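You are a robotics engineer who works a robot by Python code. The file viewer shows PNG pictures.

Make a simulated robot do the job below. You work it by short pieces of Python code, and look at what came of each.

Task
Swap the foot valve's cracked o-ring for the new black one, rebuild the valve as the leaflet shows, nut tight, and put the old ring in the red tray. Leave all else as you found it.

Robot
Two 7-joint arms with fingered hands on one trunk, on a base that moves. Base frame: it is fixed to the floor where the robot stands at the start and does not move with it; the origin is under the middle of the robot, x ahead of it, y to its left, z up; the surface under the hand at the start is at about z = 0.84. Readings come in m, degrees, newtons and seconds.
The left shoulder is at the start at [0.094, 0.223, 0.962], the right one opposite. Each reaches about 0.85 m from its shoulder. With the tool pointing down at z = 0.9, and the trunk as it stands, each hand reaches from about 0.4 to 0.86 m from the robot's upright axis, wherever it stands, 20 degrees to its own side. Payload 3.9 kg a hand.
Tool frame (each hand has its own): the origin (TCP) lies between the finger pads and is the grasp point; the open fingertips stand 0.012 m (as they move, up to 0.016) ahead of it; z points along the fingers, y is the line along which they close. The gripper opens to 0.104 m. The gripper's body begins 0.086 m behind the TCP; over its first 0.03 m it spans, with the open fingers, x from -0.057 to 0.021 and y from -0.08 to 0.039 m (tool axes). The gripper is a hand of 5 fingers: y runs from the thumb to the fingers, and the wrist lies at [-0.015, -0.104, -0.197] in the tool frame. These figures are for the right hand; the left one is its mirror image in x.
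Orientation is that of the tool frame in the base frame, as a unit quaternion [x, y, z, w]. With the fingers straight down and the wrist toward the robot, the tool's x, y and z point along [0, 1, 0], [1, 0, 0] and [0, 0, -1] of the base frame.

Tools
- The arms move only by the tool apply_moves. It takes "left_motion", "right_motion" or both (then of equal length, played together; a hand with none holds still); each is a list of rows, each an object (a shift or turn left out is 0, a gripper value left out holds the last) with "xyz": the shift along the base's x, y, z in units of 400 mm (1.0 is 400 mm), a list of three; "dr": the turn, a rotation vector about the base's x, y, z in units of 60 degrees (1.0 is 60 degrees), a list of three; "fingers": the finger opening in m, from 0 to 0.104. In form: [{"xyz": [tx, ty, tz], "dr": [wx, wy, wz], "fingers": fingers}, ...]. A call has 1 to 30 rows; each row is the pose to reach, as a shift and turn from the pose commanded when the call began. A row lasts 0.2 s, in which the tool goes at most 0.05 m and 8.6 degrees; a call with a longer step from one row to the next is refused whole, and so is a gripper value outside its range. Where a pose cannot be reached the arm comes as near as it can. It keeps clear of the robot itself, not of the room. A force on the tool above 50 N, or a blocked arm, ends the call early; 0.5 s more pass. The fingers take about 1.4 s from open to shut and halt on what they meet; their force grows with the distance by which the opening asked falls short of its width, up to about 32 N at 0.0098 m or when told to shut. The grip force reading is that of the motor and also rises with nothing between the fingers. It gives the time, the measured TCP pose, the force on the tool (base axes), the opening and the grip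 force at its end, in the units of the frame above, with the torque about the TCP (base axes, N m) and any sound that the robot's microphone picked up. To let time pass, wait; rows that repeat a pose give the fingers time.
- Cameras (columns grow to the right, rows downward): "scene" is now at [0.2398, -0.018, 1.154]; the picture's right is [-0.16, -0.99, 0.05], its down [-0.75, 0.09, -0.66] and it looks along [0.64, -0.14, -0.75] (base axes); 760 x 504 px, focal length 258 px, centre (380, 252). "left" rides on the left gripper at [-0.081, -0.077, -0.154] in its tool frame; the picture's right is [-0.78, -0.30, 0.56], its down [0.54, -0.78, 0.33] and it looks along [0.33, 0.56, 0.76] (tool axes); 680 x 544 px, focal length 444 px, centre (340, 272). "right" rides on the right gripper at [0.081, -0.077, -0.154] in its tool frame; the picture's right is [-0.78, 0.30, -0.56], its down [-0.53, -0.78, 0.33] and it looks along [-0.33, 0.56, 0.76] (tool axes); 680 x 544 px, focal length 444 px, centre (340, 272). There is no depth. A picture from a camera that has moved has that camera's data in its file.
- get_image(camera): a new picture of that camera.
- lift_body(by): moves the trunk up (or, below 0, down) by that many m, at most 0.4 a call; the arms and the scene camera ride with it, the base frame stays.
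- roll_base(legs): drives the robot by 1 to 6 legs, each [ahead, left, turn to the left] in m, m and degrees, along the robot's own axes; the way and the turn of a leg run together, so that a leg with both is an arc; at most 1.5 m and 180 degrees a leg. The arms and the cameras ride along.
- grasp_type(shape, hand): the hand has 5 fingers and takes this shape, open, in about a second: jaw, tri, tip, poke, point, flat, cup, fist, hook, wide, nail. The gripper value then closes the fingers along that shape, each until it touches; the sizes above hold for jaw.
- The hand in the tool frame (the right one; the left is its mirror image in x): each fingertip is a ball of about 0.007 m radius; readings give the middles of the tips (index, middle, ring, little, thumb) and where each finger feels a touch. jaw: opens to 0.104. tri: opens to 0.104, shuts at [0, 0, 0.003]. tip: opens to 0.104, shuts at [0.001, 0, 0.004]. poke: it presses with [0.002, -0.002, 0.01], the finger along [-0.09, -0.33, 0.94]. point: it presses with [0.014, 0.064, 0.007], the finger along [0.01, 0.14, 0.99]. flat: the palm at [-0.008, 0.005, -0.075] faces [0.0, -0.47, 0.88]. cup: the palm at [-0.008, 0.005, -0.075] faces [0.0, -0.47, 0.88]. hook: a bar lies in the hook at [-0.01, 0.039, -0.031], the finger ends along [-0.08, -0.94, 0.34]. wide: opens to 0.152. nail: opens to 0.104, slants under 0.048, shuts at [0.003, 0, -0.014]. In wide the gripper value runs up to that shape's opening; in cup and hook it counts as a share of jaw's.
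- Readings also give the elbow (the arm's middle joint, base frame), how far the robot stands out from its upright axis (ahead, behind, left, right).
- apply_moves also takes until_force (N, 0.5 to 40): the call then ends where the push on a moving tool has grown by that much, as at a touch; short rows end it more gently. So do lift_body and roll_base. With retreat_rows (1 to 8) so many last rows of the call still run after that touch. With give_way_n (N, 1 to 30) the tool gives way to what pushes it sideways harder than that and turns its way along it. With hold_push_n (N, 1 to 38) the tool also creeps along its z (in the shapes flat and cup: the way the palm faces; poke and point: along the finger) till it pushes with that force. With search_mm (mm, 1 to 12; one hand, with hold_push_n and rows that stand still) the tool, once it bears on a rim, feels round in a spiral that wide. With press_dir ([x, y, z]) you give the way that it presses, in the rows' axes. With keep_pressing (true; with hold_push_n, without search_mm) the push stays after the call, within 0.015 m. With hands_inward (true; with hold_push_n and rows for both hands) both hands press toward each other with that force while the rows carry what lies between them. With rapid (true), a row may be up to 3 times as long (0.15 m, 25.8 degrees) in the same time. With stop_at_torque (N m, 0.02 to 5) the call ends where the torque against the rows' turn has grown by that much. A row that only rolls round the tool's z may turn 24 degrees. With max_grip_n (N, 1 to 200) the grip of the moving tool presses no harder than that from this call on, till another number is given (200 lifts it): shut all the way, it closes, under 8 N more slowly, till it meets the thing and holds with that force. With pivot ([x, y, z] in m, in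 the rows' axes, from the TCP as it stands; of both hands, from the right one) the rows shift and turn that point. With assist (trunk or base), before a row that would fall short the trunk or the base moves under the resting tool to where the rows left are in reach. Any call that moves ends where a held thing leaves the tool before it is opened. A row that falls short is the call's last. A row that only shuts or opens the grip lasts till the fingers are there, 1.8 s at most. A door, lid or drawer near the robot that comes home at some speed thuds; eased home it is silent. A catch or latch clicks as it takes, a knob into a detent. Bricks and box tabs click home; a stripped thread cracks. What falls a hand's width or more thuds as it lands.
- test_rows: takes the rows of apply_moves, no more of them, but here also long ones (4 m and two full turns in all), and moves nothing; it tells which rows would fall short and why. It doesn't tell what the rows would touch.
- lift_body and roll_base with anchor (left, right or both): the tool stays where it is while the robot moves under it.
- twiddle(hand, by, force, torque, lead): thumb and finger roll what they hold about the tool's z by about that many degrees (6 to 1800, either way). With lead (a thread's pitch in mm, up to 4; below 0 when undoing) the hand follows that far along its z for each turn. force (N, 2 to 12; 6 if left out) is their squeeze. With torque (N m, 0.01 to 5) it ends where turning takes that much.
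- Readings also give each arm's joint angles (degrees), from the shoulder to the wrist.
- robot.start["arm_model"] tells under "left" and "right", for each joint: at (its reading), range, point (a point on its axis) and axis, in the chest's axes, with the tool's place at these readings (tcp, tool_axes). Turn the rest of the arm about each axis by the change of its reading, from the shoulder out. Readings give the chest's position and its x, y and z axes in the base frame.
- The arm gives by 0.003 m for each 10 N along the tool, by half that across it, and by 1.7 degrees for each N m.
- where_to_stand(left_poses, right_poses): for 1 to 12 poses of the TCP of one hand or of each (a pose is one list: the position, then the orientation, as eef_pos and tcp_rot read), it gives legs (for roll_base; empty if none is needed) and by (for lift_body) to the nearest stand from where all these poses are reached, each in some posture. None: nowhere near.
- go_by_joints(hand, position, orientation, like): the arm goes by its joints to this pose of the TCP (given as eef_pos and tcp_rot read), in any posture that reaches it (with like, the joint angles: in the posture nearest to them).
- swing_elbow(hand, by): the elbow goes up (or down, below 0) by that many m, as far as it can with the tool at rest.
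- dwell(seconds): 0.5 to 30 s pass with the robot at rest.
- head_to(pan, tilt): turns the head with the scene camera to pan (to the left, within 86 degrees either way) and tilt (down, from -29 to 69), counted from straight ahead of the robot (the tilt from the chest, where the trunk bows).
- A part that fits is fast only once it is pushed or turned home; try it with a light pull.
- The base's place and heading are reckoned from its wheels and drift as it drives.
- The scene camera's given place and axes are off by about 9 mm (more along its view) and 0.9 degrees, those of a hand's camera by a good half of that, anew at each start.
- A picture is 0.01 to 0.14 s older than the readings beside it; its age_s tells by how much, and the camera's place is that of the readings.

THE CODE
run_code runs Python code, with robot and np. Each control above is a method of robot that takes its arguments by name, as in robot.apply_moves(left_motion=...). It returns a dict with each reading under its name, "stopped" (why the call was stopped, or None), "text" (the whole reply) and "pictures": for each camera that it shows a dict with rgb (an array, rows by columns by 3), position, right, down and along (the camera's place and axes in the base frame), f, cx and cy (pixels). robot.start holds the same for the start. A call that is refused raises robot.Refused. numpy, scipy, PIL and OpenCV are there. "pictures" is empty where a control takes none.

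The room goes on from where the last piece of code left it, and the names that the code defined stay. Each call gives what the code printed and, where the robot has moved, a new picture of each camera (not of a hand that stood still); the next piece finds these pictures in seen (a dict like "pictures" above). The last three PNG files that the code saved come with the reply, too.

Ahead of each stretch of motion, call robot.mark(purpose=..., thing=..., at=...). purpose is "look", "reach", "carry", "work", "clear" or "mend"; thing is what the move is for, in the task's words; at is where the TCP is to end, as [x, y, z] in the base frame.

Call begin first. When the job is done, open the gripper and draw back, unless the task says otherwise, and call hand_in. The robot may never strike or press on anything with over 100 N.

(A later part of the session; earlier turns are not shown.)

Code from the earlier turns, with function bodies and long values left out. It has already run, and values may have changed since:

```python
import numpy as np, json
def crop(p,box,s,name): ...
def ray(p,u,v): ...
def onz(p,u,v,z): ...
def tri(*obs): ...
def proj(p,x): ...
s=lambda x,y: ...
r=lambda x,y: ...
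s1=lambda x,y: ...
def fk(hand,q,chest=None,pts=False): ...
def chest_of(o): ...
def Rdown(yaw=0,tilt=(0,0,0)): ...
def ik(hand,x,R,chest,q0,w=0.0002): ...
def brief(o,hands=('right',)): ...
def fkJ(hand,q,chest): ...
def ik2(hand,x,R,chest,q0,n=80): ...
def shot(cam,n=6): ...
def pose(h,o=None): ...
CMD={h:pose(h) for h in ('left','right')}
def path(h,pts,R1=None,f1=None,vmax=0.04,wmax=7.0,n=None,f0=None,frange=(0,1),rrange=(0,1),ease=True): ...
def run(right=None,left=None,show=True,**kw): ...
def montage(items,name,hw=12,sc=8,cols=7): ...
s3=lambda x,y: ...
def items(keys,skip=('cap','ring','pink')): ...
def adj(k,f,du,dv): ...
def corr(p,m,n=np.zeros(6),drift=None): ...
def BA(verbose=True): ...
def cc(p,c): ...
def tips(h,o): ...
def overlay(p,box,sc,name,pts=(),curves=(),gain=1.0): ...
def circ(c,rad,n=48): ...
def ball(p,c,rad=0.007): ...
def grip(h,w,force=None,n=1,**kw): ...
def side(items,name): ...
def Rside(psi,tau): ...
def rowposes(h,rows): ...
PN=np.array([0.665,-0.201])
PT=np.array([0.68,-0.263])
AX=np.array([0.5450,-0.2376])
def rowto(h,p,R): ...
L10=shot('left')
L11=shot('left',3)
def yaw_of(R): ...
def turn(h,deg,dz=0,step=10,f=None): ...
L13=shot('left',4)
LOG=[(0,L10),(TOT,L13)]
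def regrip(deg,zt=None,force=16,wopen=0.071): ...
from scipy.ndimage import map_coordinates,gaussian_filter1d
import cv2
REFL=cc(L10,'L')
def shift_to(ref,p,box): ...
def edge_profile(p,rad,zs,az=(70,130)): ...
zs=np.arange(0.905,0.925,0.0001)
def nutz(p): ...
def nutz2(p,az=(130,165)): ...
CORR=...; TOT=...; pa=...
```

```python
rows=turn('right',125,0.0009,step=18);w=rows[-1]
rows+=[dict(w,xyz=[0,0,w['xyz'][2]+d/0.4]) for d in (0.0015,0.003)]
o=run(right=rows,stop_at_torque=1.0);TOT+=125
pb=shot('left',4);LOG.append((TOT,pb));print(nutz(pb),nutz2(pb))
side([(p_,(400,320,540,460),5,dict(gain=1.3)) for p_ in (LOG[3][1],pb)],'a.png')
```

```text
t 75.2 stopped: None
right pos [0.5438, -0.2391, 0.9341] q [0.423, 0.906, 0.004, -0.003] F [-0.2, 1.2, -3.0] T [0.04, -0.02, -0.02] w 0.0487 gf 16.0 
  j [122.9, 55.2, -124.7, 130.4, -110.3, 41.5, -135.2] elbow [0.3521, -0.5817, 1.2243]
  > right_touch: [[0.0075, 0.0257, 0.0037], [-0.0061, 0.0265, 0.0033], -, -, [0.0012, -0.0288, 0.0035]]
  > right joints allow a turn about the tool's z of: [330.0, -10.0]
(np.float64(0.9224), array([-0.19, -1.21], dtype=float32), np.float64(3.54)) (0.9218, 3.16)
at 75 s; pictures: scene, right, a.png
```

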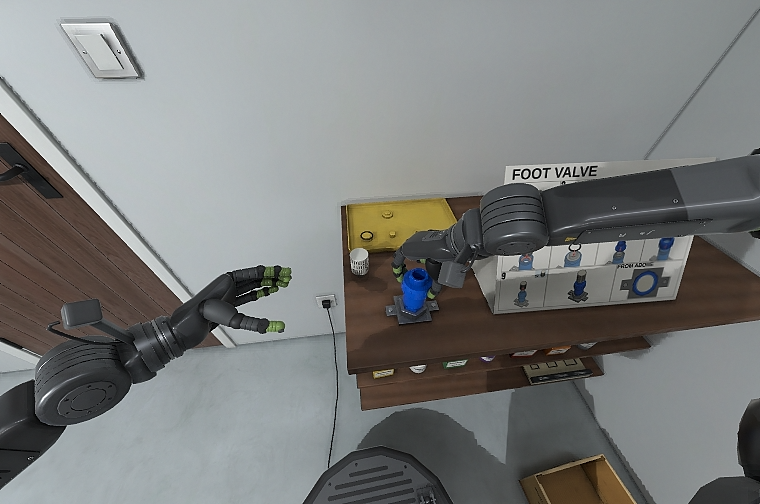

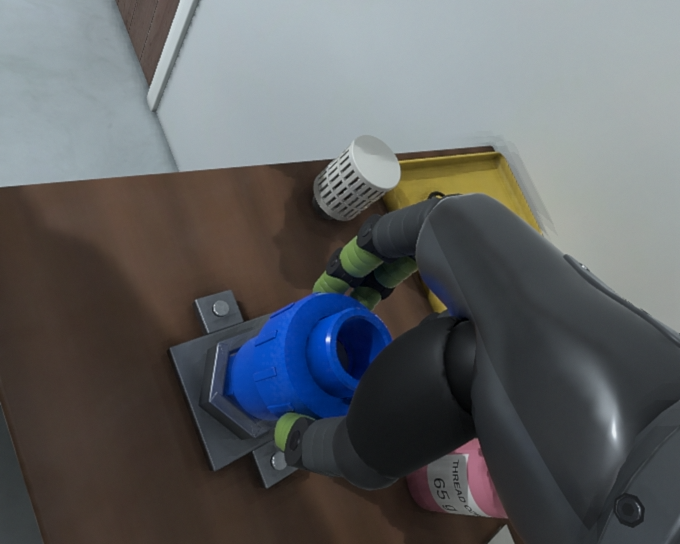

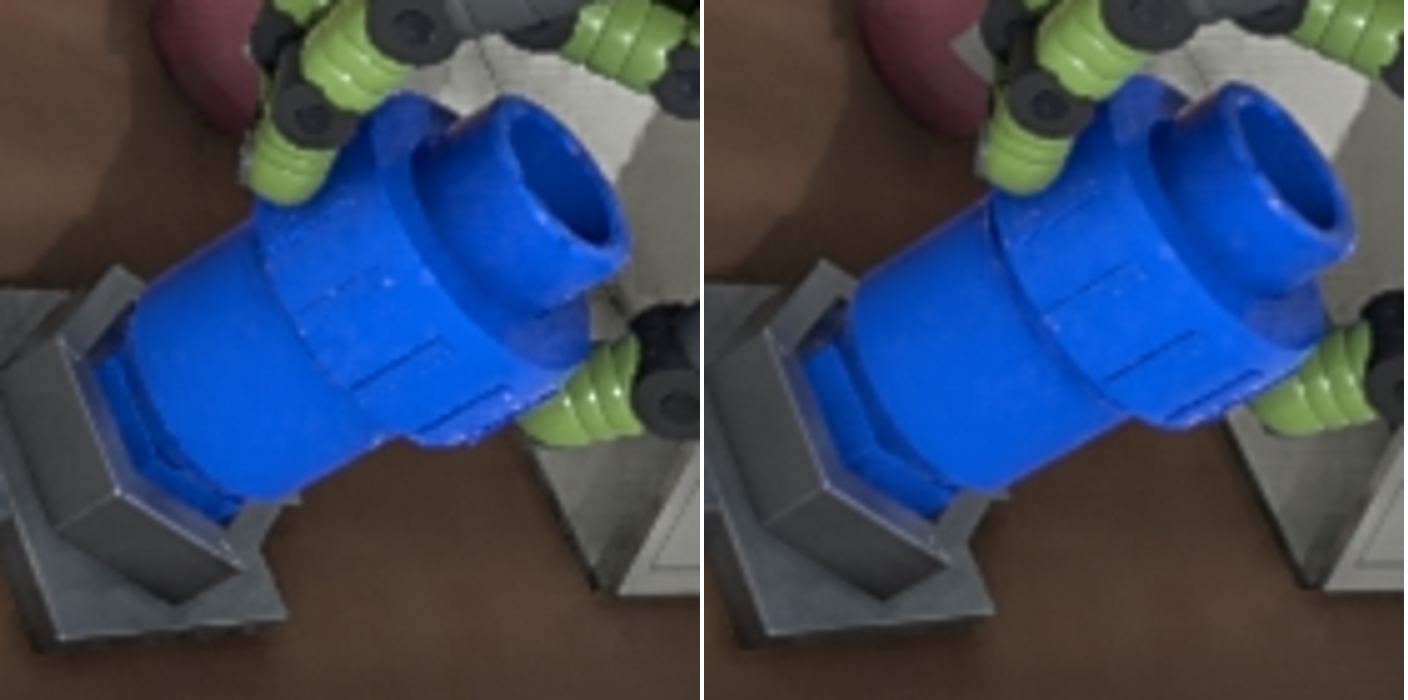

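```python
zb=np.arange(0.862,0.882,0.0001)
def bodyz(p):
    pr,sh=edge_profile(p,0.023,zb,(75,150));d=np.gradient(gaussian_filter1d(pr,5));return float(round(zb[np.argmax(d)],4))
zs=np.arange(0.905,0.932,0.0001)
def rep():
    for t_,p_ in LOG: print(t_,nutz2(p_,(75,160))[0],bodyz(p_),round(1000*(nutz2(p_,(75,160))[0]-bodyz(p_)),1))
def regrip(deg,force=16,wopen=0.071,down=0.0,corr_=(0,0,0)):
    n=int(np.ceil(abs(deg)/21));d=np.array([0,0,-down]);c=np.array(corr_,float)
    rows=([{'xyz':list(d/0.4)}] if down else [])+[{'xyz':list(d/0.4),'fingers':wopen}]+[{'xyz':list(map(float,(d+c*i/n)/0.4)),'dr':[0,0,float(deg*i/n/60)],'fingers':wopen} for i in range(1,n+1)]
    rows.append(dict(rows[-1],fingers=0.0))
    return run(right=rows,max_grip_n=force)
o=regrip(-125,down=0.0032,corr_=(0,0,0.001))
o=run(right=turn('right',125,0.0012,step=18),stop_at_torque=1.0);TOT+=125
LOG.append((TOT,shot('left',4)));rep()
side([(p_,(400,320,540,460),5,dict(gain=1.3)) for p_ in (LOG[3][1],LOG[-1][1])],'a.png')
```

```text
t 79.7 stopped: None
right pos [0.5451, -0.2386, 0.9331] q [0.999, 0.041, 0.0, 0.001] F [-0.3, -0.5, 0.7] T [-0.01, 0.02, 0.01] w 0.0483 gf 15.9 
  j [118.1, 17.7, -118.7, 109.8, -81.0, 100.1, -11.1] elbow [0.4647, -0.4034, 1.2607]
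  > right_touch: [[0.0077, 0.0259, 0.0042], [-0.0087, 0.0258, 0.0038], -, -, [-0.0001, -0.0299, 0.0039]]
  > right joints allow a turn about the tool's z of: [200.0, -130.0]
t 81.8 stopped: None
right pos [0.5441, -0.2386, 0.935] q [0.422, 0.907, 0.001, 0.001] F [1.1, 1.1, -0.4] T [0.08, -0.06, 0.02] w 0.0479 gf 16.1 
  j [124.1, 53.9, -127.0, 130.3, -111.7, 40.1, -133.6] elbow [0.3557, -0.5807, 1.2359]
  > right_touch: [[0.0073, 0.0265, 0.0046], [-0.0086, 0.0259, 0.0042], -, -, [0.0011, -0.0303, 0.0032]]
  > right joints allow a turn about the tool's z of: [330.0, -10.0]
0 0.913 0.8796 33.4
125 0.9144 0.8799 34.5
250 0.915 0.8798 35.2
375 0.9159 0.8797 36.2
500 0.9183 0.8805 37.8
625 0.9223 0.8641 58.2
750 0.9201 0.8805 39.6
at 82 s; pictures: scene, a.png
```

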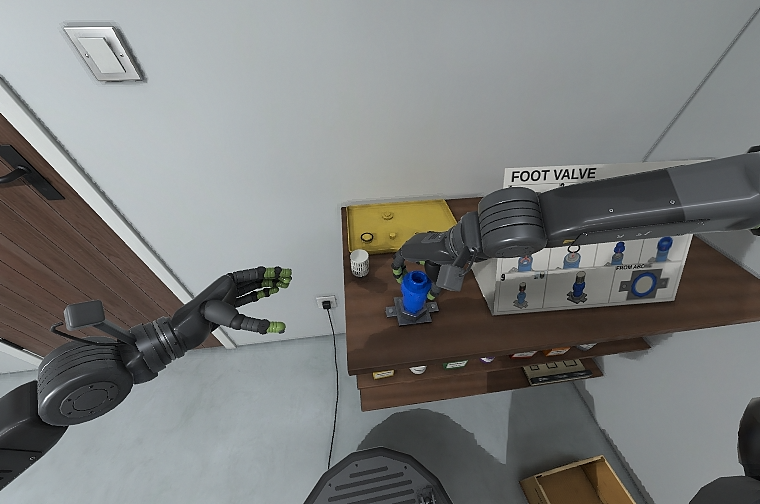

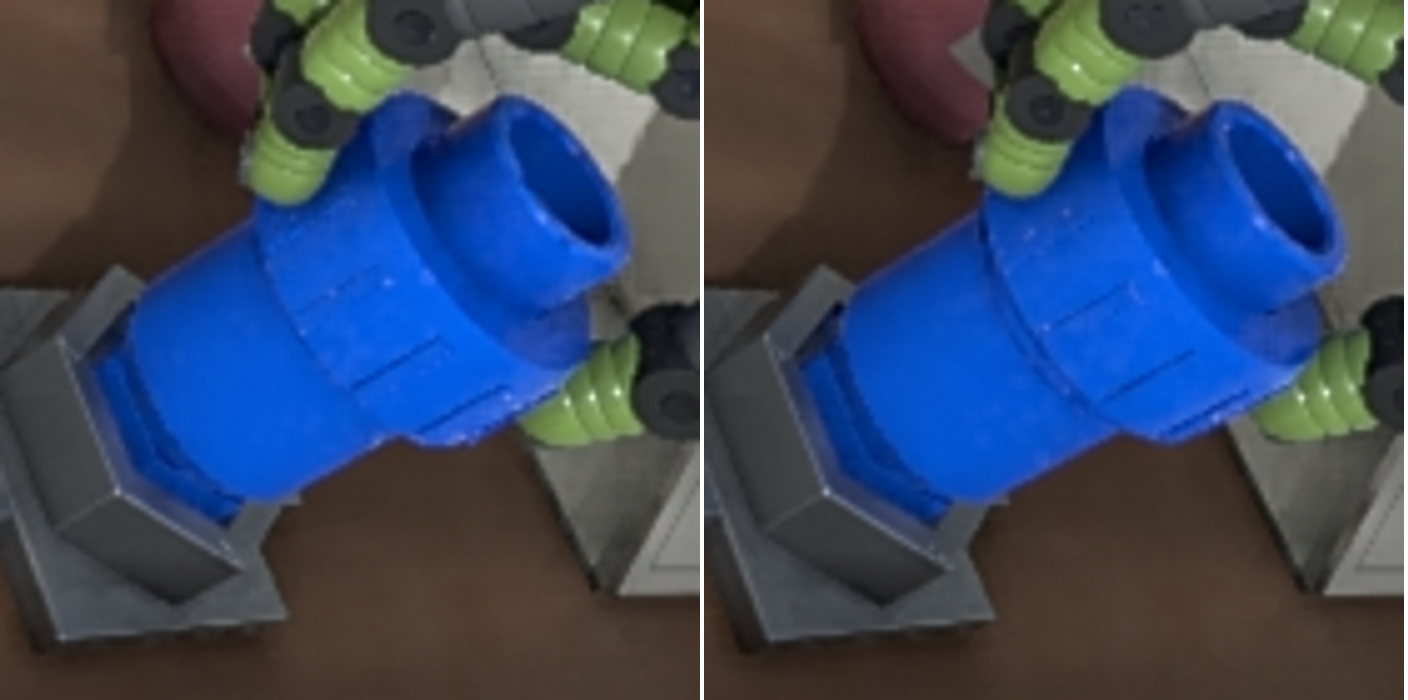

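```python
zb=np.arange(0.876,0.886,0.0001)
down=0.0008
for k in range(3):
    o=regrip(-125,down=down)
    o=run(right=turn('right',125,0.0022,step=18),stop_at_torque=1.0);TOT+=125
    p_=shot('left',4);LOG.append((TOT,p_));n_,b_=nutz2(p_,(75,160))[0],bodyz(p_)
    print('>>',TOT,n_,b_,round(1000*(n_-b_),1),'expected',round(33.4+3*TOT/360,1))
    down=max(0,b_-0.8797)
    if b_<0.8802 or o['stopped'] or 'heard' in o['text']: break
side([(p_,(400,320,540,460),5,dict(gain=1.3)) for p_ in (LOG[3][1],LOG[-1][1])],'a.png')
```

```text
t 86.0 stopped: None
right pos [0.545, -0.2384, 0.9329] q [0.999, 0.039, 0.0, 0.004] F [-0.7, 0.4, -0.2] T [0.0, -0.01, -0.02] w 0.0503 gf 16.3 
  j [118.1, 17.8, -118.0, 109.8, -80.9, 101.1, -10.9] elbow [0.4664, -0.4042, 1.2532]
  > right_touch: [[0.0079, 0.0256, 0.0035], [-0.0067, 0.0257, 0.0045], -, -, [-0.0002, -0.0298, 0.0024]]
  > right joints allow a turn about the tool's z of: [200.0, -130.0]
t 88.5 stopped: None
right pos [0.5444, -0.2382, 0.9354] q [0.425, 0.905, 0.003, -0.001] F [-0.2, 0.1, -0.4] T [0.01, 0.0, -0.01] w 0.0478 gf 16.2 
  j [124.1, 54.4, -126.0, 130.3, -110.6, 40.7, -134.2] elbow [0.3551, -0.581, 1.2301]
  > right_touch: [[0.0087, 0.026, 0.0043], [-0.0066, 0.0263, 0.0039], -, -, [0.0, -0.0304, 0.003]]
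  > right joints allow a turn about the tool's z of: [330.0, -10.0]
>> 875 0.9213 0.8807 40.6 expected 40.7
t 93.0 stopped: None
right pos [0.5457, -0.238, 0.9357] q [0.999, 0.041, 0.002, 0.003] F [-0.1, -1.1, 0.5] T [-0.05, -0.02, -0.03] w 0.0484 gf 16.3 
  j [119.6, 17.4, -119.0, 109.9, -80.0, 100.0, -11.4] elbow [0.4634, -0.4039, 1.2603]
  > right_touch: [[0.0075, 0.0265, 0.0038], [-0.0076, 0.0267, 0.0037], -, -, [0.0003, -0.0292, 0.0033]]
  > right joints allow a turn about the tool's z of: [200.0, -130.0]
t 94.9 stopped: None
right pos [0.5452, -0.2387, 0.9366] q [0.423, 0.906, 0.001, 0.0] F [-2.0, 1.0, -2.9] T [0.01, 0.0, 0.0] w 0.0475 gf 15.7 
  j [126.2, 54.0, -127.2, 130.5, -109.6, 40.3, -134.5] elbow [0.3544, -0.5781, 1.2318]
  > right_touch: [[0.0074, 0.0269, 0.0033], [-0.0079, 0.027, 0.004], -, -, [0.0005, -0.0293, 0.003]]
  > right joints allow a turn about the tool's z of: [330.0, -10.0]
>> 1000 0.9223 0.8804 41.9 expected 41.7
t 99.6 stopped: None
right pos [0.546, -0.2363, 0.9354] q [0.999, 0.042, 0.0, 0.002] F [-0.5, 0.5, -0.3] T [-0.03, 0.04, 0.01] w 0.0478 gf 16.0 
  j [118.0, 17.8, -118.2, 109.6, -80.9, 100.7, -11.3] elbow [0.4634, -0.4072, 1.262]
  > right_touch: [[0.0076, 0.0261, 0.0041], [-0.0079, 0.0272, 0.0048], -, -, [0.0001, -0.0294, 0.0027]]
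  > right joints allow a turn about the tool's z of: [200.0, -130.0]
t 101.6 stopped: None
right pos [0.5446, -0.2365, 0.9381] q [0.423, 0.906, 0.0, 0.001] F [0.3, 0.3, -0.3] T [0.01, -0.02, -0.02] w 0.0473 gf 15.8 
  j [125.5, 54.1, -126.1, 130.5, -109.3, 41.2, -134.5] elbow [0.3539, -0.578, 1.2323]
  > right_touch: [[0.0076, 0.0254, 0.0039], [-0.0085, 0.0257, 0.0039], -, -, [0.0005, -0.0287, 0.0027]]
  > right joints allow a turn about the tool's z of: [330.0, -10.0]
>> 1125 0.9246 0.8799 44.7 expected 42.8
at 102 s; pictures: scene, right, a.png
```

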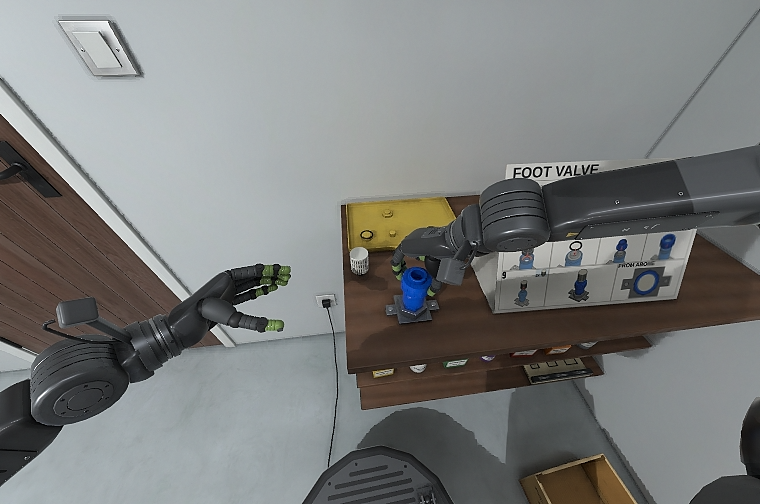

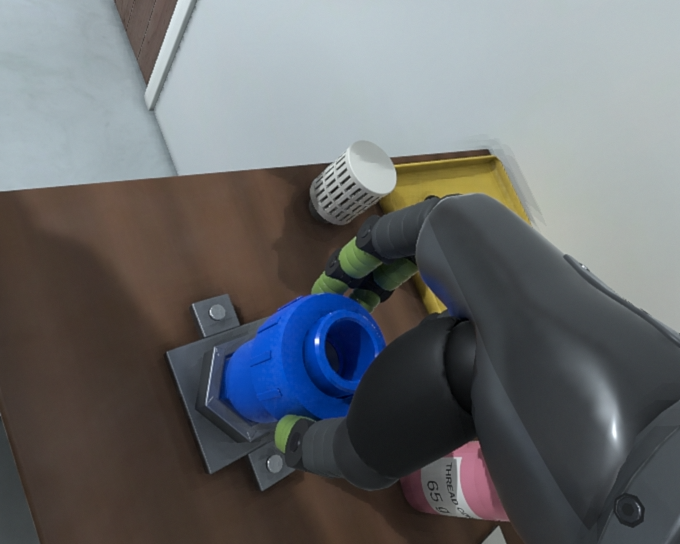

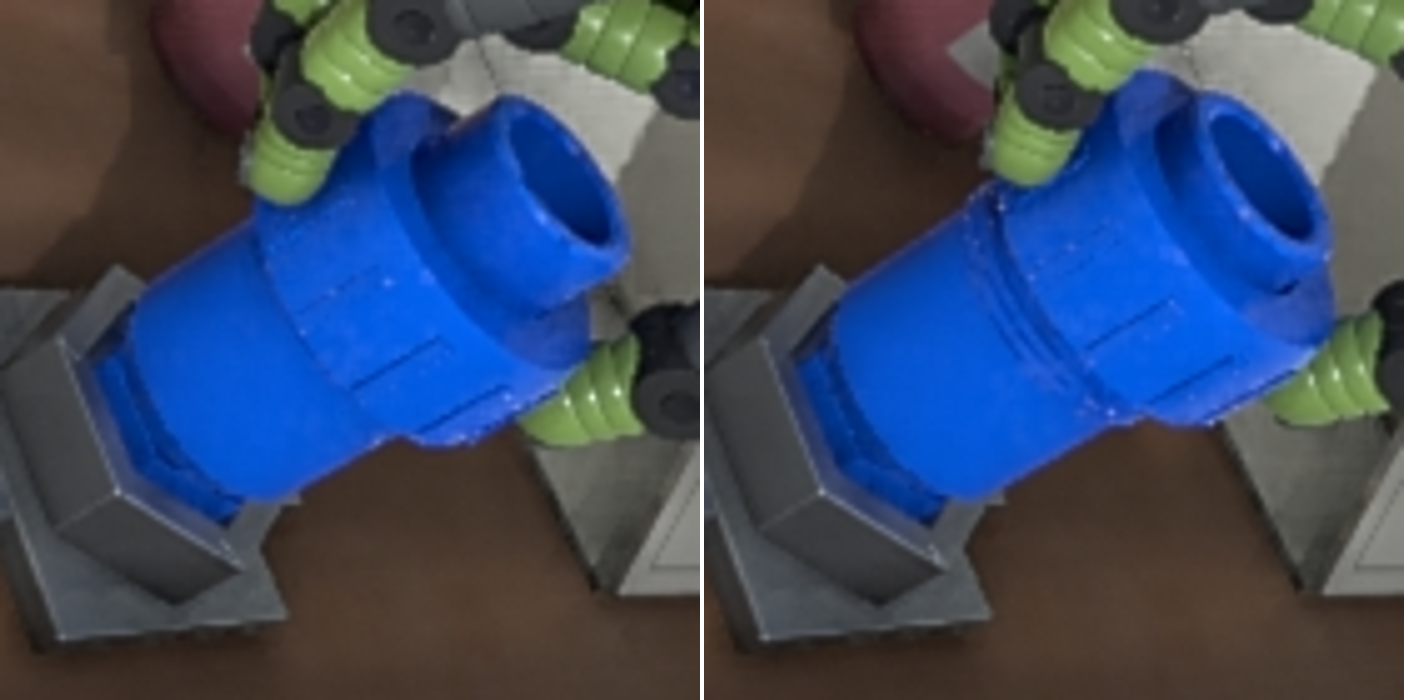

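```python
G_nut=pose('right');print(G_nut[0],yaw_of(G_nut[1]))
robot.mark(purpose='carry',thing='nut',at=[*PN,0.856])
p=CMD['right'][0]
o=run(right=path('right',[p+[0,0,0.009]],n=3,ease=False),until_force=5)
p_=shot('left',4);print(bodyz(p_))
side([(q_,(400,310,560,460),5,dict(gain=1.3)) for q_ in (LOG[-1][1],p_)],'a.png')
```

```text
[ 0.5446 -0.2365  0.9381] 39.94548635169833
t 102.7 stopped: None
right pos [0.5452, -0.2393, 0.9473] q [0.426, 0.905, 0.0, 0.0] F [0.7, -0.1, -1.3] T [0.04, 0.03, 0.0] w 0.0473 gf 15.8 
  j [126.7, 54.3, -125.6, 130.4, -107.0, 41.9, -135.7] elbow [0.353, -0.5788, 1.2323]
  > right_touch: [[0.0081, 0.0258, 0.0034], [-0.0079, 0.0264, 0.0037], -, -, [-0.0008, -0.0288, 0.0035]]
  > right joints allow a turn about the tool's z of: [330.0, -10.0]
0.88
at 103 s; pictures: scene, right, a.png
```

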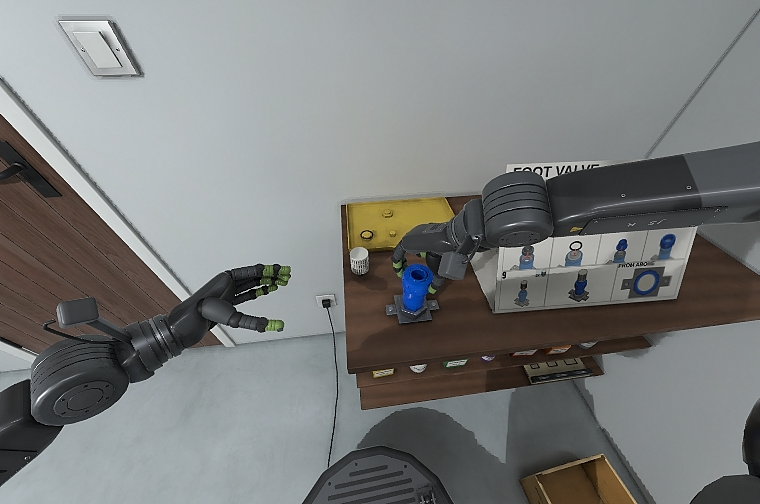

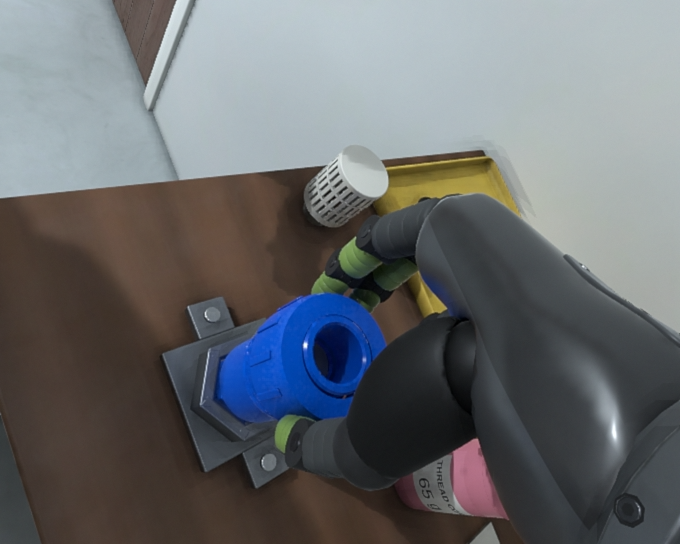

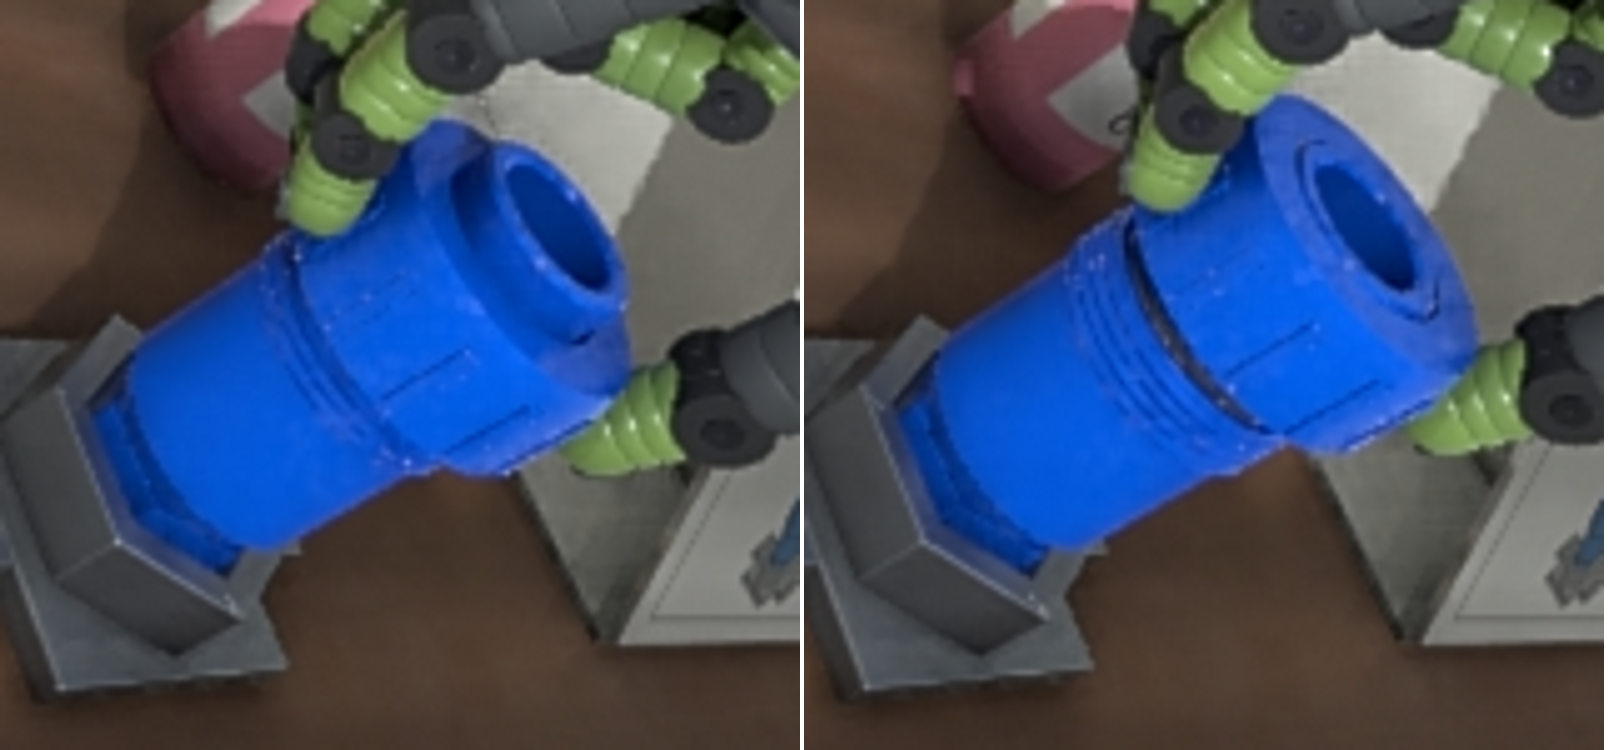

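```python
p=CMD['right'][0];print(p)
pm=pose('right')[0];bias=np.array([0,0,0.0])
CMD['right']=(np.array([0.5447,-0.2383,0.9472]),CMD['right'][1]);p=CMD['right'][0]
rows=path('right',[p+[0,0,0.025],p+[0,0,0.045],[0.60,-0.222,0.995],[PN[0]-0.005,PN[1],0.95],[*PN,0.90],[*PN,0.864]],Rdown(0),n=20,rrange=(0.15,0.7))
print([np.round(q,3).tolist() for q,R in rowposes('right',rows)])
o=run(right=rows)
o=run(right=path('right',[[*PN,0.850]],n=6,ease=False),until_force=3)
L14=shot('left');R14=shot('right',3)
crop(L14,(400,310,560,470),6,'a.png')
```

```text
[ 0.5458 -0.2381  0.9479]
[[0.545, -0.238, 0.955], [0.545, -0.238, 0.964], [0.545, -0.238, 0.976], [0.545, -0.238, 0.99], [0.547, -0.238, 0.993], [0.56, -0.234, 0.994], [0.579, -0.228, 0.995], [0.598, -0.223, 0.995], [0.613, -0.218, 0.993], [0.629, -0.212, 0.985], [0.644, -0.206, 0.974], [0.655, -0.202, 0.961], [0.66, -0.201, 0.949], [0.663, -0.201, 0.935], [0.664, -0.201, 0.919], [0.665, -0.201, 0.905], [0.665, -0.201, 0.892], [0.665, -0.201, 0.881], [0.665, -0.201, 0.872], [0.665, -0.201, 0.864]]
t 107.4 stopped: None
right pos [0.666, -0.1983, 0.8645] q [0.708, 0.706, 0.002, -0.001] F [-0.4, -0.5, 0.1] T [0.01, 0.01, -0.02] w 0.0473 gf 16.0 
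  j [112.2, 27.3, -126.8, 107.0, -125.6, 55.1, -82.5] elbow [0.4587, -0.4607, 1.2107]
  > right_touch: [[0.0081, 0.0257, 0.0046], [-0.0086, 0.0261, 0.004], -, -, [-0.0001, -0.0291, 0.0028]]
  > right joints allow a turn about the tool's z of: [300.0, -40.0]
t 109.0 stopped: stopped in row 6 (right hand): the force on the tool changed by as much as was asked; the commanded pose now lies on the row's line, as far along as the tool got
right pos [0.6643, -0.1994, 0.8551] q [0.708, 0.706, 0.002, -0.002] F [-0.6, -0.1, 0.3] T [-0.01, 0.05, -0.03] w 0.0473 gf 16.1 
  j [111.1, 27.1, -126.9, 106.4, -126.6, 54.9, -82.1] elbow [0.4646, -0.4578, 1.2104]
  > right_touch: [[0.0084, 0.0263, 0.0043], [-0.0086, 0.0253, 0.0039], -, -, [-0.0002, -0.0295, 0.0027]]
  > right joints allow a turn about the tool's z of: [300.0, -40.0]
  > stopped in row 6 (right hand): the force on the tool changed by as much as was asked; the commanded pose now lies on the row's line, as far along as the tool got
at 109 s; pictures: scene, right, a.png
```

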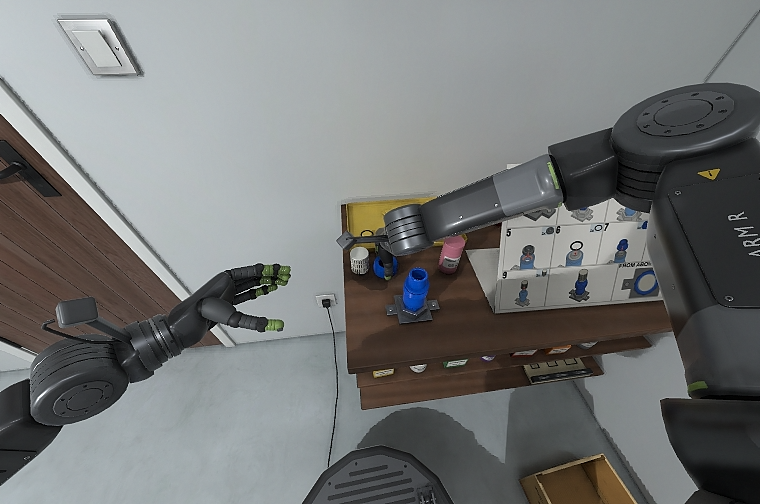

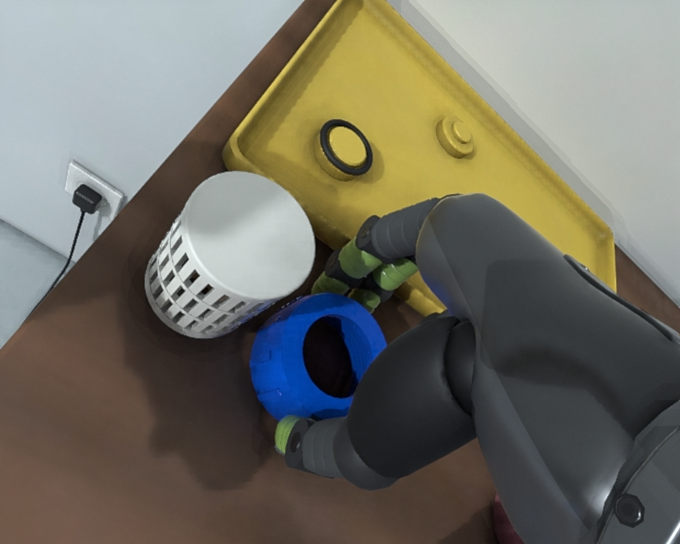

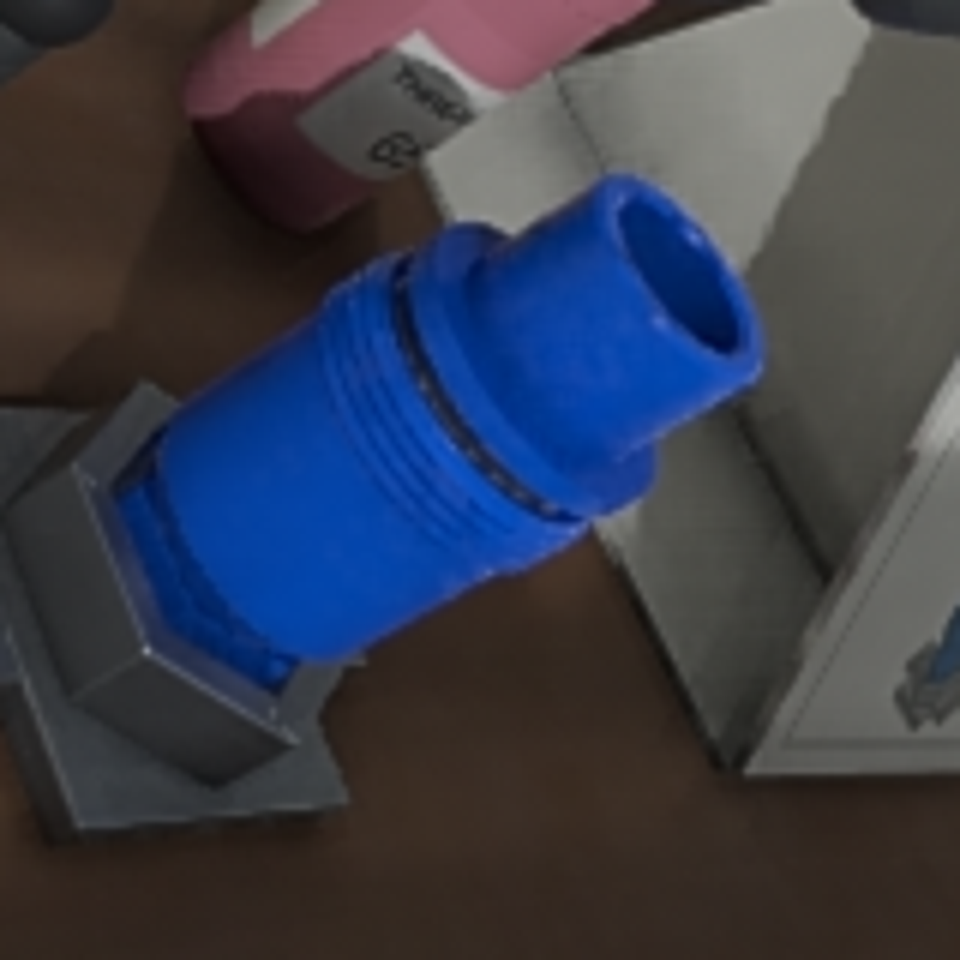

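```python
G_nutDown=pose('right');CMD['right']=pose('right');p=CMD['right'][0]
robot.mark(purpose='reach',thing='tail piece',at=[*AX,0.952])
rows=[{'fingers':0.058},{'fingers':0.068}]+path('right',[p+[0,0,0.04],[0.655,-0.205,0.95],[0.60,-0.223,0.993],[AX[0]+0.003,AX[1],0.99],[*AX,0.975]],Rdown(0),f0=0.068,f1=0.052,frange=(0.3,0.9),n=14)
print([np.round(q,3).tolist() for q,R in rowposes('right',rows[2:])])
o=run(right=rows)
R15=shot('right');L15=shot('left',4);O15=o
cv=[circ([*AX,0.9595],0.0163),circ([*AX,0.9595],0.0125),circ([*AX,0.9335],0.022)]
overlay(cc(R15,'R'),(200,260,400,460),5,'a.png',curves=cv,gain=1.3)
```

```text
[[0.664, -0.199, 0.865], [0.664, -0.199, 0.879], [0.664, -0.199, 0.895], [0.663, -0.2, 0.913], [0.66, -0.202, 0.933], [0.655, -0.205, 0.951], [0.643, -0.209, 0.968], [0.626, -0.215, 0.983], [0.607, -0.221, 0.992], [0.588, -0.227, 0.993], [0.567, -0.233, 0.992], [0.552, -0.237, 0.991], [0.547, -0.238, 0.987], [0.545, -0.238, 0.975]]
t 113.4 stopped: None
right pos [0.546, -0.2398, 0.9754] q [0.708, 0.706, 0.0, 0.001] F [-0.1, 0.1, 0.2] T [0.02, 0.0, -0.01] w 0.0516 gf 0.1 
  j [132.4, 42.2, -122.8, 134.8, -113.2, 67.5, -82.7] elbow [0.3791, -0.5302, 1.2804]
  > right joints allow a turn about the tool's z of: [290.0, -50.0]
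at 113 s; pictures: scene, right, a.png
```

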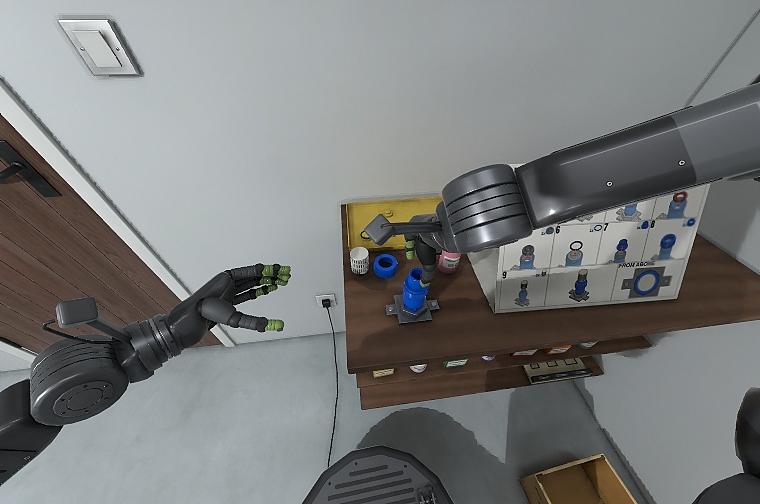

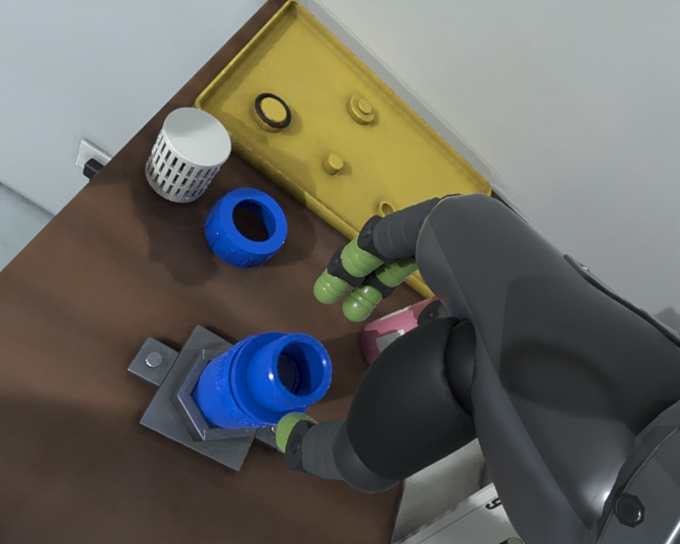

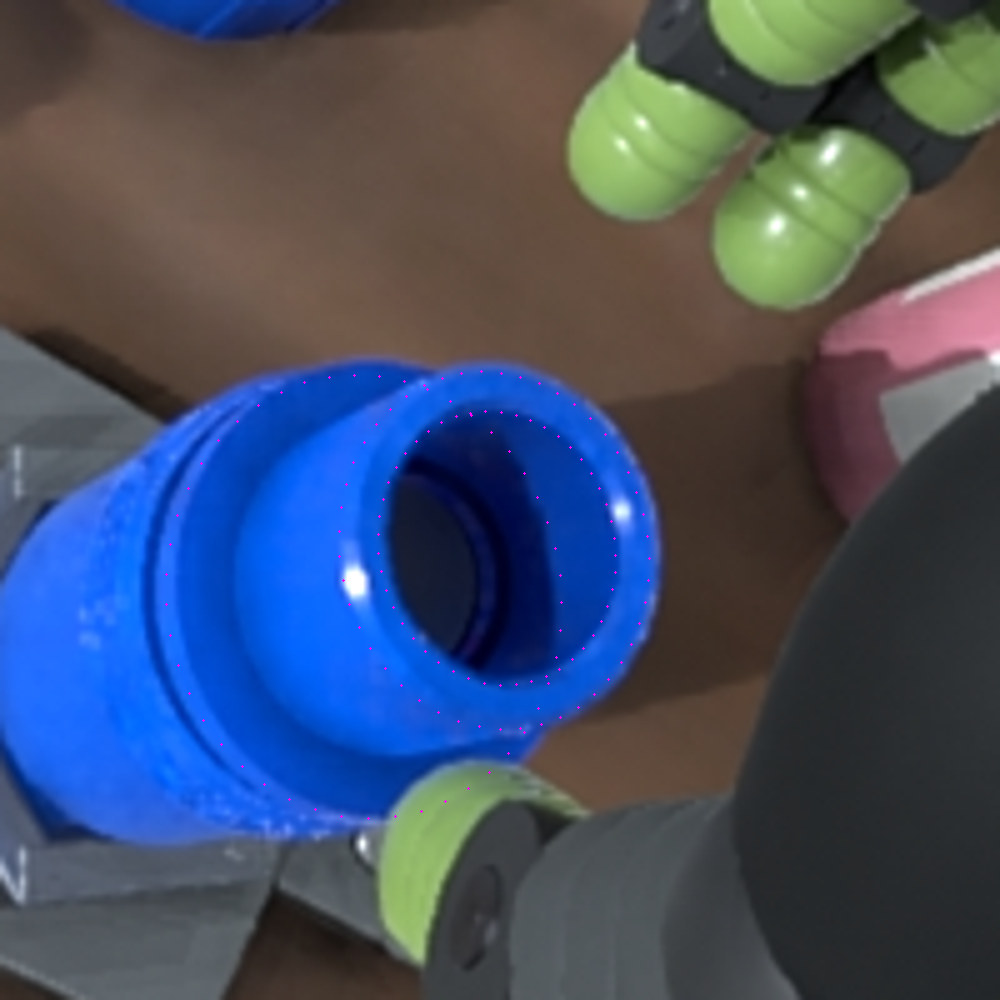

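```python
CMD['right']=pose('right')
o=run(right=path('right',[[0.5452,-0.2377,0.952]],Rdown(0),n=4))
o=run(right=[{'fingers':0.0}],max_grip_n=12)
G_tail=pose('right');R16=shot('right');L16=shot('left',4);O16=o
robot.mark(purpose='carry',thing='tail piece',at=[*PT,0.867])
p=CMD['right'][0]
o=run(right=path('right',[p+[0,0,0.025]],n=6),until_force=5)
R17=shot('right');L17=shot('left');O17=o
crop(L17,(420,290,580,450),6,'a.png')
crop(R17,(190,280,410,480),5,'b.png')
```

```text
t 114.7 stopped: None
right pos [0.5449, -0.2378, 0.953] q [0.706, 0.708, -0.002, 0.001] F [-0.9, -1.0, -0.6] T [0.0, -0.01, 0.01] w 0.0516 gf 0.0 
  j [129.4, 40.9, -125.0, 135.3, -118.2, 66.6, -79.5] elbow [0.393, -0.5237, 1.2743]
  > right joints allow a turn about the tool's z of: [290.0, -50.0]
t 116.3 stopped: None
right pos [0.5452, -0.2375, 0.9532] q [0.706, 0.708, -0.001, 0.001] F [0.1, 0.0, 0.8] T [-0.01, -0.01, 0.04] w 0.0269 gf 8.5 
  j [129.4, 40.9, -124.9, 135.2, -118.1, 66.6, -79.4] elbow [0.3882, -0.5209, 1.2737]
  > right_touch: [[0.0064, 0.0124, 0.0031], [-0.0068, 0.0144, 0.0036], -, -, [-0.0002, -0.0192, 0.0025]]
  > right joints allow a turn about the tool's z of: [290.0, -50.0]
t 117.9 stopped: None
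right pos [0.5444, -0.2369, 0.9769] q [0.706, 0.708, -0.002, 0.001] F [0.7, 0.3, -1.3] T [-0.03, 0.0, 0.0] w 0.0248 gf 11.9 
  j [132.7, 41.8, -122.8, 134.8, -112.7, 67.2, -82.9] elbow [0.3794, -0.5277, 1.2851]
  > right_touch: [[0.008, 0.0128, 0.0034], [-0.0079, 0.0137, 0.0047], -, -, [0.0, -0.0196, 0.0038]]
  > right joints allow a turn about the tool's z of: [290.0, -50.0]
at 118 s; pictures: scene, right, a.png, b.png
```

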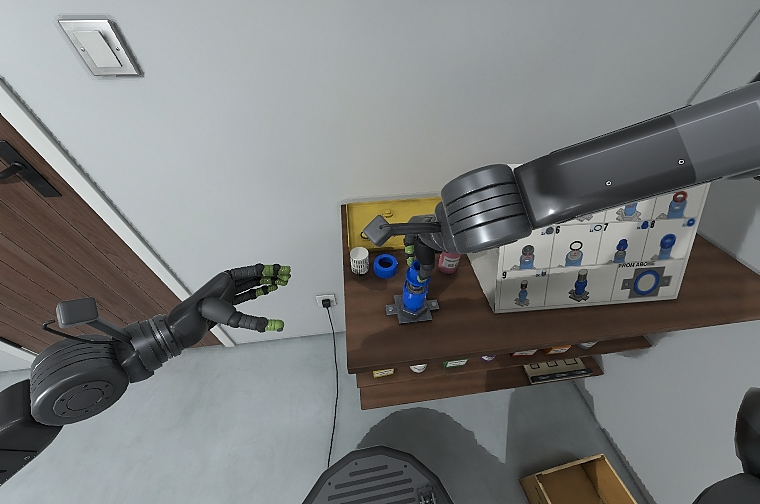

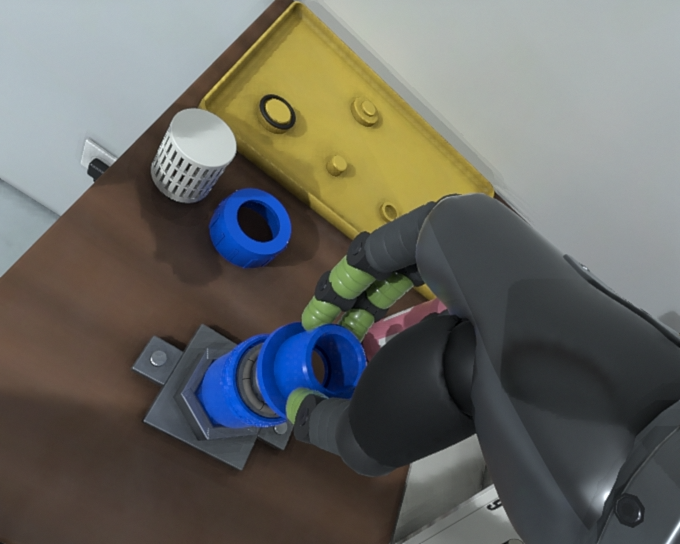

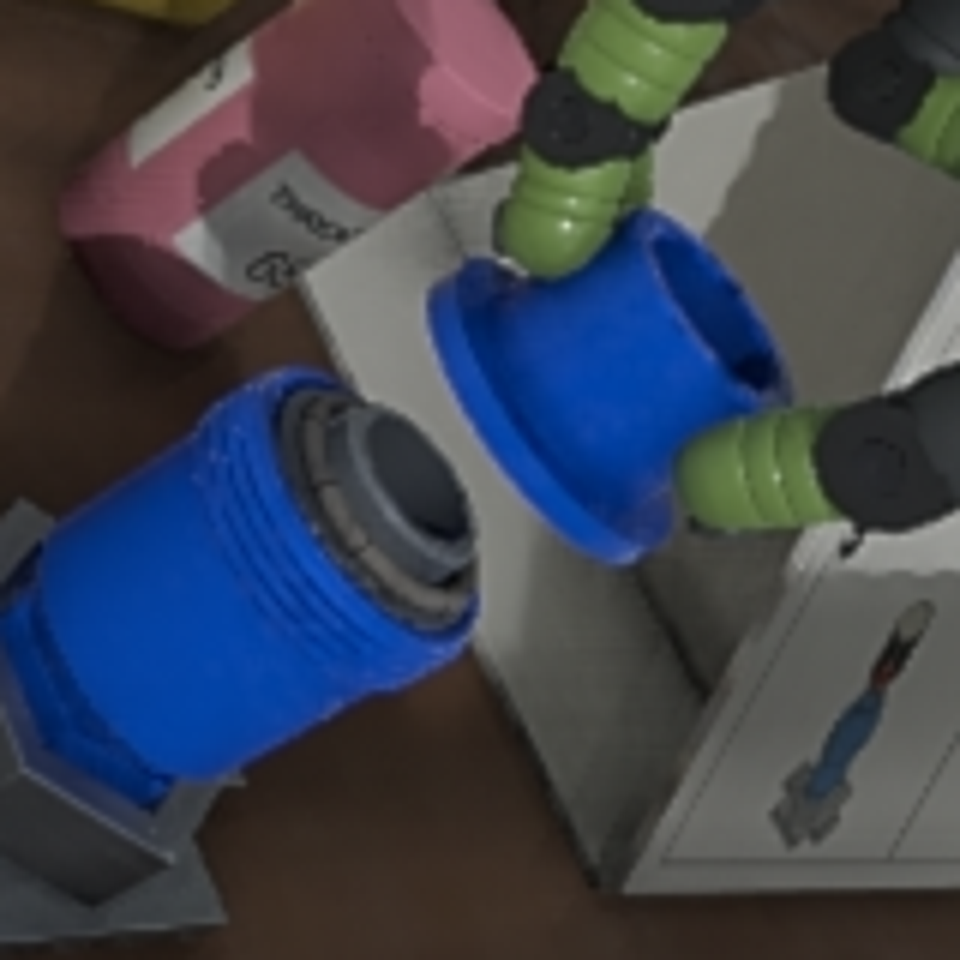

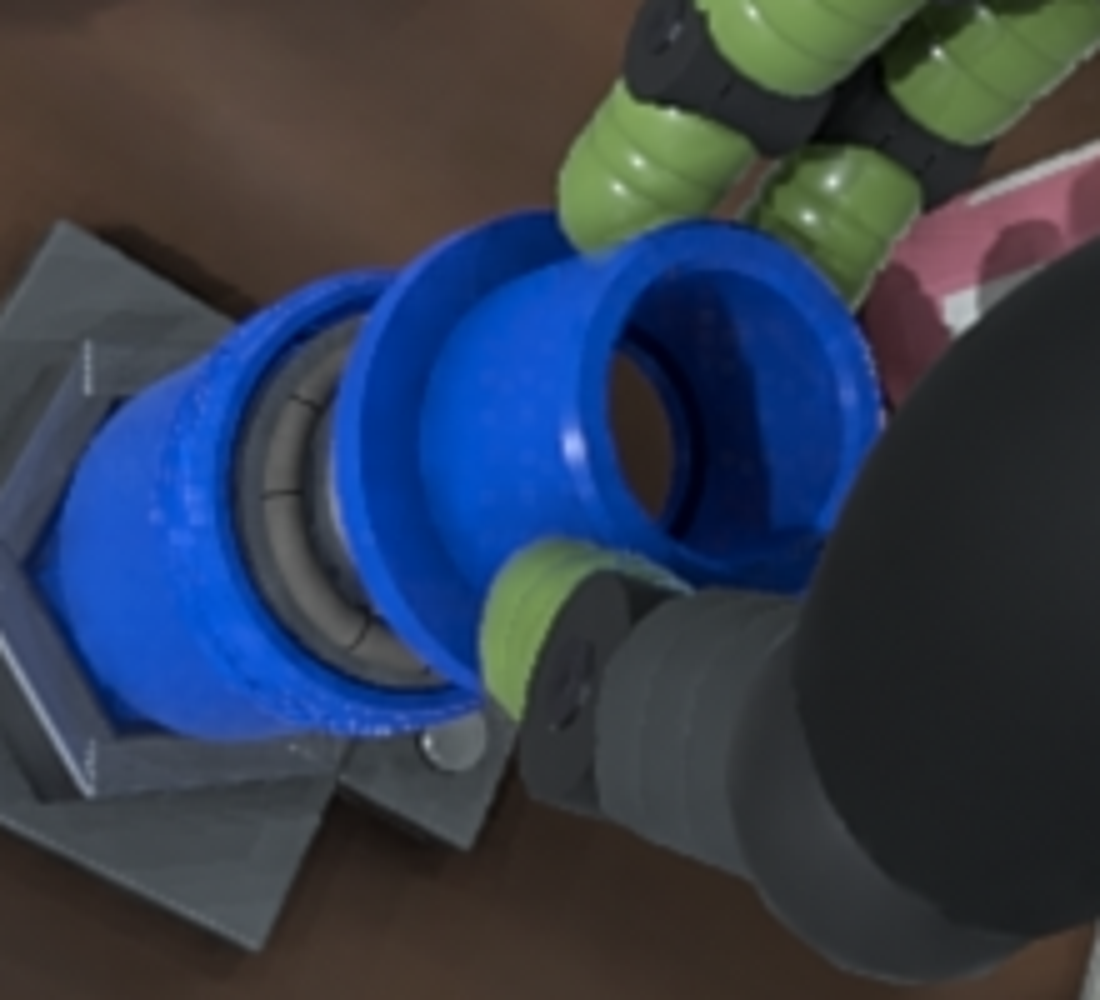

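```python
PT=np.array([0.68,-0.261])
p=CMD['right'][0]
rows=path('right',[[0.57,-0.24,0.988],[0.63,-0.25,0.975],[PT[0]-0.004,PT[1]+0.001,0.925],[*PT,0.874]],Rdown(0),n=12)
print([np.round(q,3).tolist() for q,R in rowposes('right',rows)])
o=run(right=rows)
o=run(right=path('right',[[*PT,0.859]],n=6,ease=False),until_force=3)
L18=shot('left',8);R18=shot('right');S18=shot('scene',8);O18=o
crop(L18,(440,330,530,420),10,'a.png')
```

```text
[[0.555, -0.238, 0.983], [0.568, -0.24, 0.988], [0.585, -0.242, 0.987], [0.605, -0.245, 0.983], [0.625, -0.249, 0.977], [0.643, -0.253, 0.968], [0.661, -0.256, 0.952], [0.673, -0.259, 0.934], [0.677, -0.26, 0.917], [0.679, -0.261, 0.901], [0.68, -0.261, 0.886], [0.68, -0.261, 0.874]]
t 120.8 stopped: None
right pos [0.6795, -0.2613, 0.8737] q [0.706, 0.708, -0.002, 0.001] F [0.6, 0.9, 0.2] T [0.0, 0.02, -0.04] w 0.0248 gf 11.4 
  j [111.2, 37.9, -124.1, 106.6, -124.6, 53.6, -94.7] elbow [0.4339, -0.5128, 1.2018]
  > right_touch: [[0.0075, 0.0126, 0.003], [-0.0079, 0.0139, 0.0045], -, -, [0.0005, -0.0194, 0.0032]]
  > right joints allow a turn about the tool's z of: [310.0, -30.0]
t 122.6 stopped: stopped in row 6 (right hand): the force on the tool changed by as much as was asked; the commanded pose now lies on the row's line, as far along as the tool got
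right pos [0.6802, -0.2599, 0.8638] q [0.706, 0.708, -0.002, 0.001] F [-0.3, 0.8, 0.9] T [0.01, 0.02, 0.02] w 0.0249 gf 12.1 
  j [111.7, 37.1, -125.6, 106.3, -125.1, 52.6, -93.5] elbow [0.4377, -0.5077, 1.1965]
  > right_touch: [[0.0066, 0.0122, 0.0027], [-0.0078, 0.0139, 0.0031], -, -, [0.0007, -0.0193, 0.0028]]
  > right joints allow a turn about the tool's z of: [310.0, -30.0]
  > stopped in row 6 (right hand): the force on the tool changed by as much as was asked; the commanded pose now lies on the row's line, as far along as the tool got
at 123 s; pictures: scene, right, a.png
```

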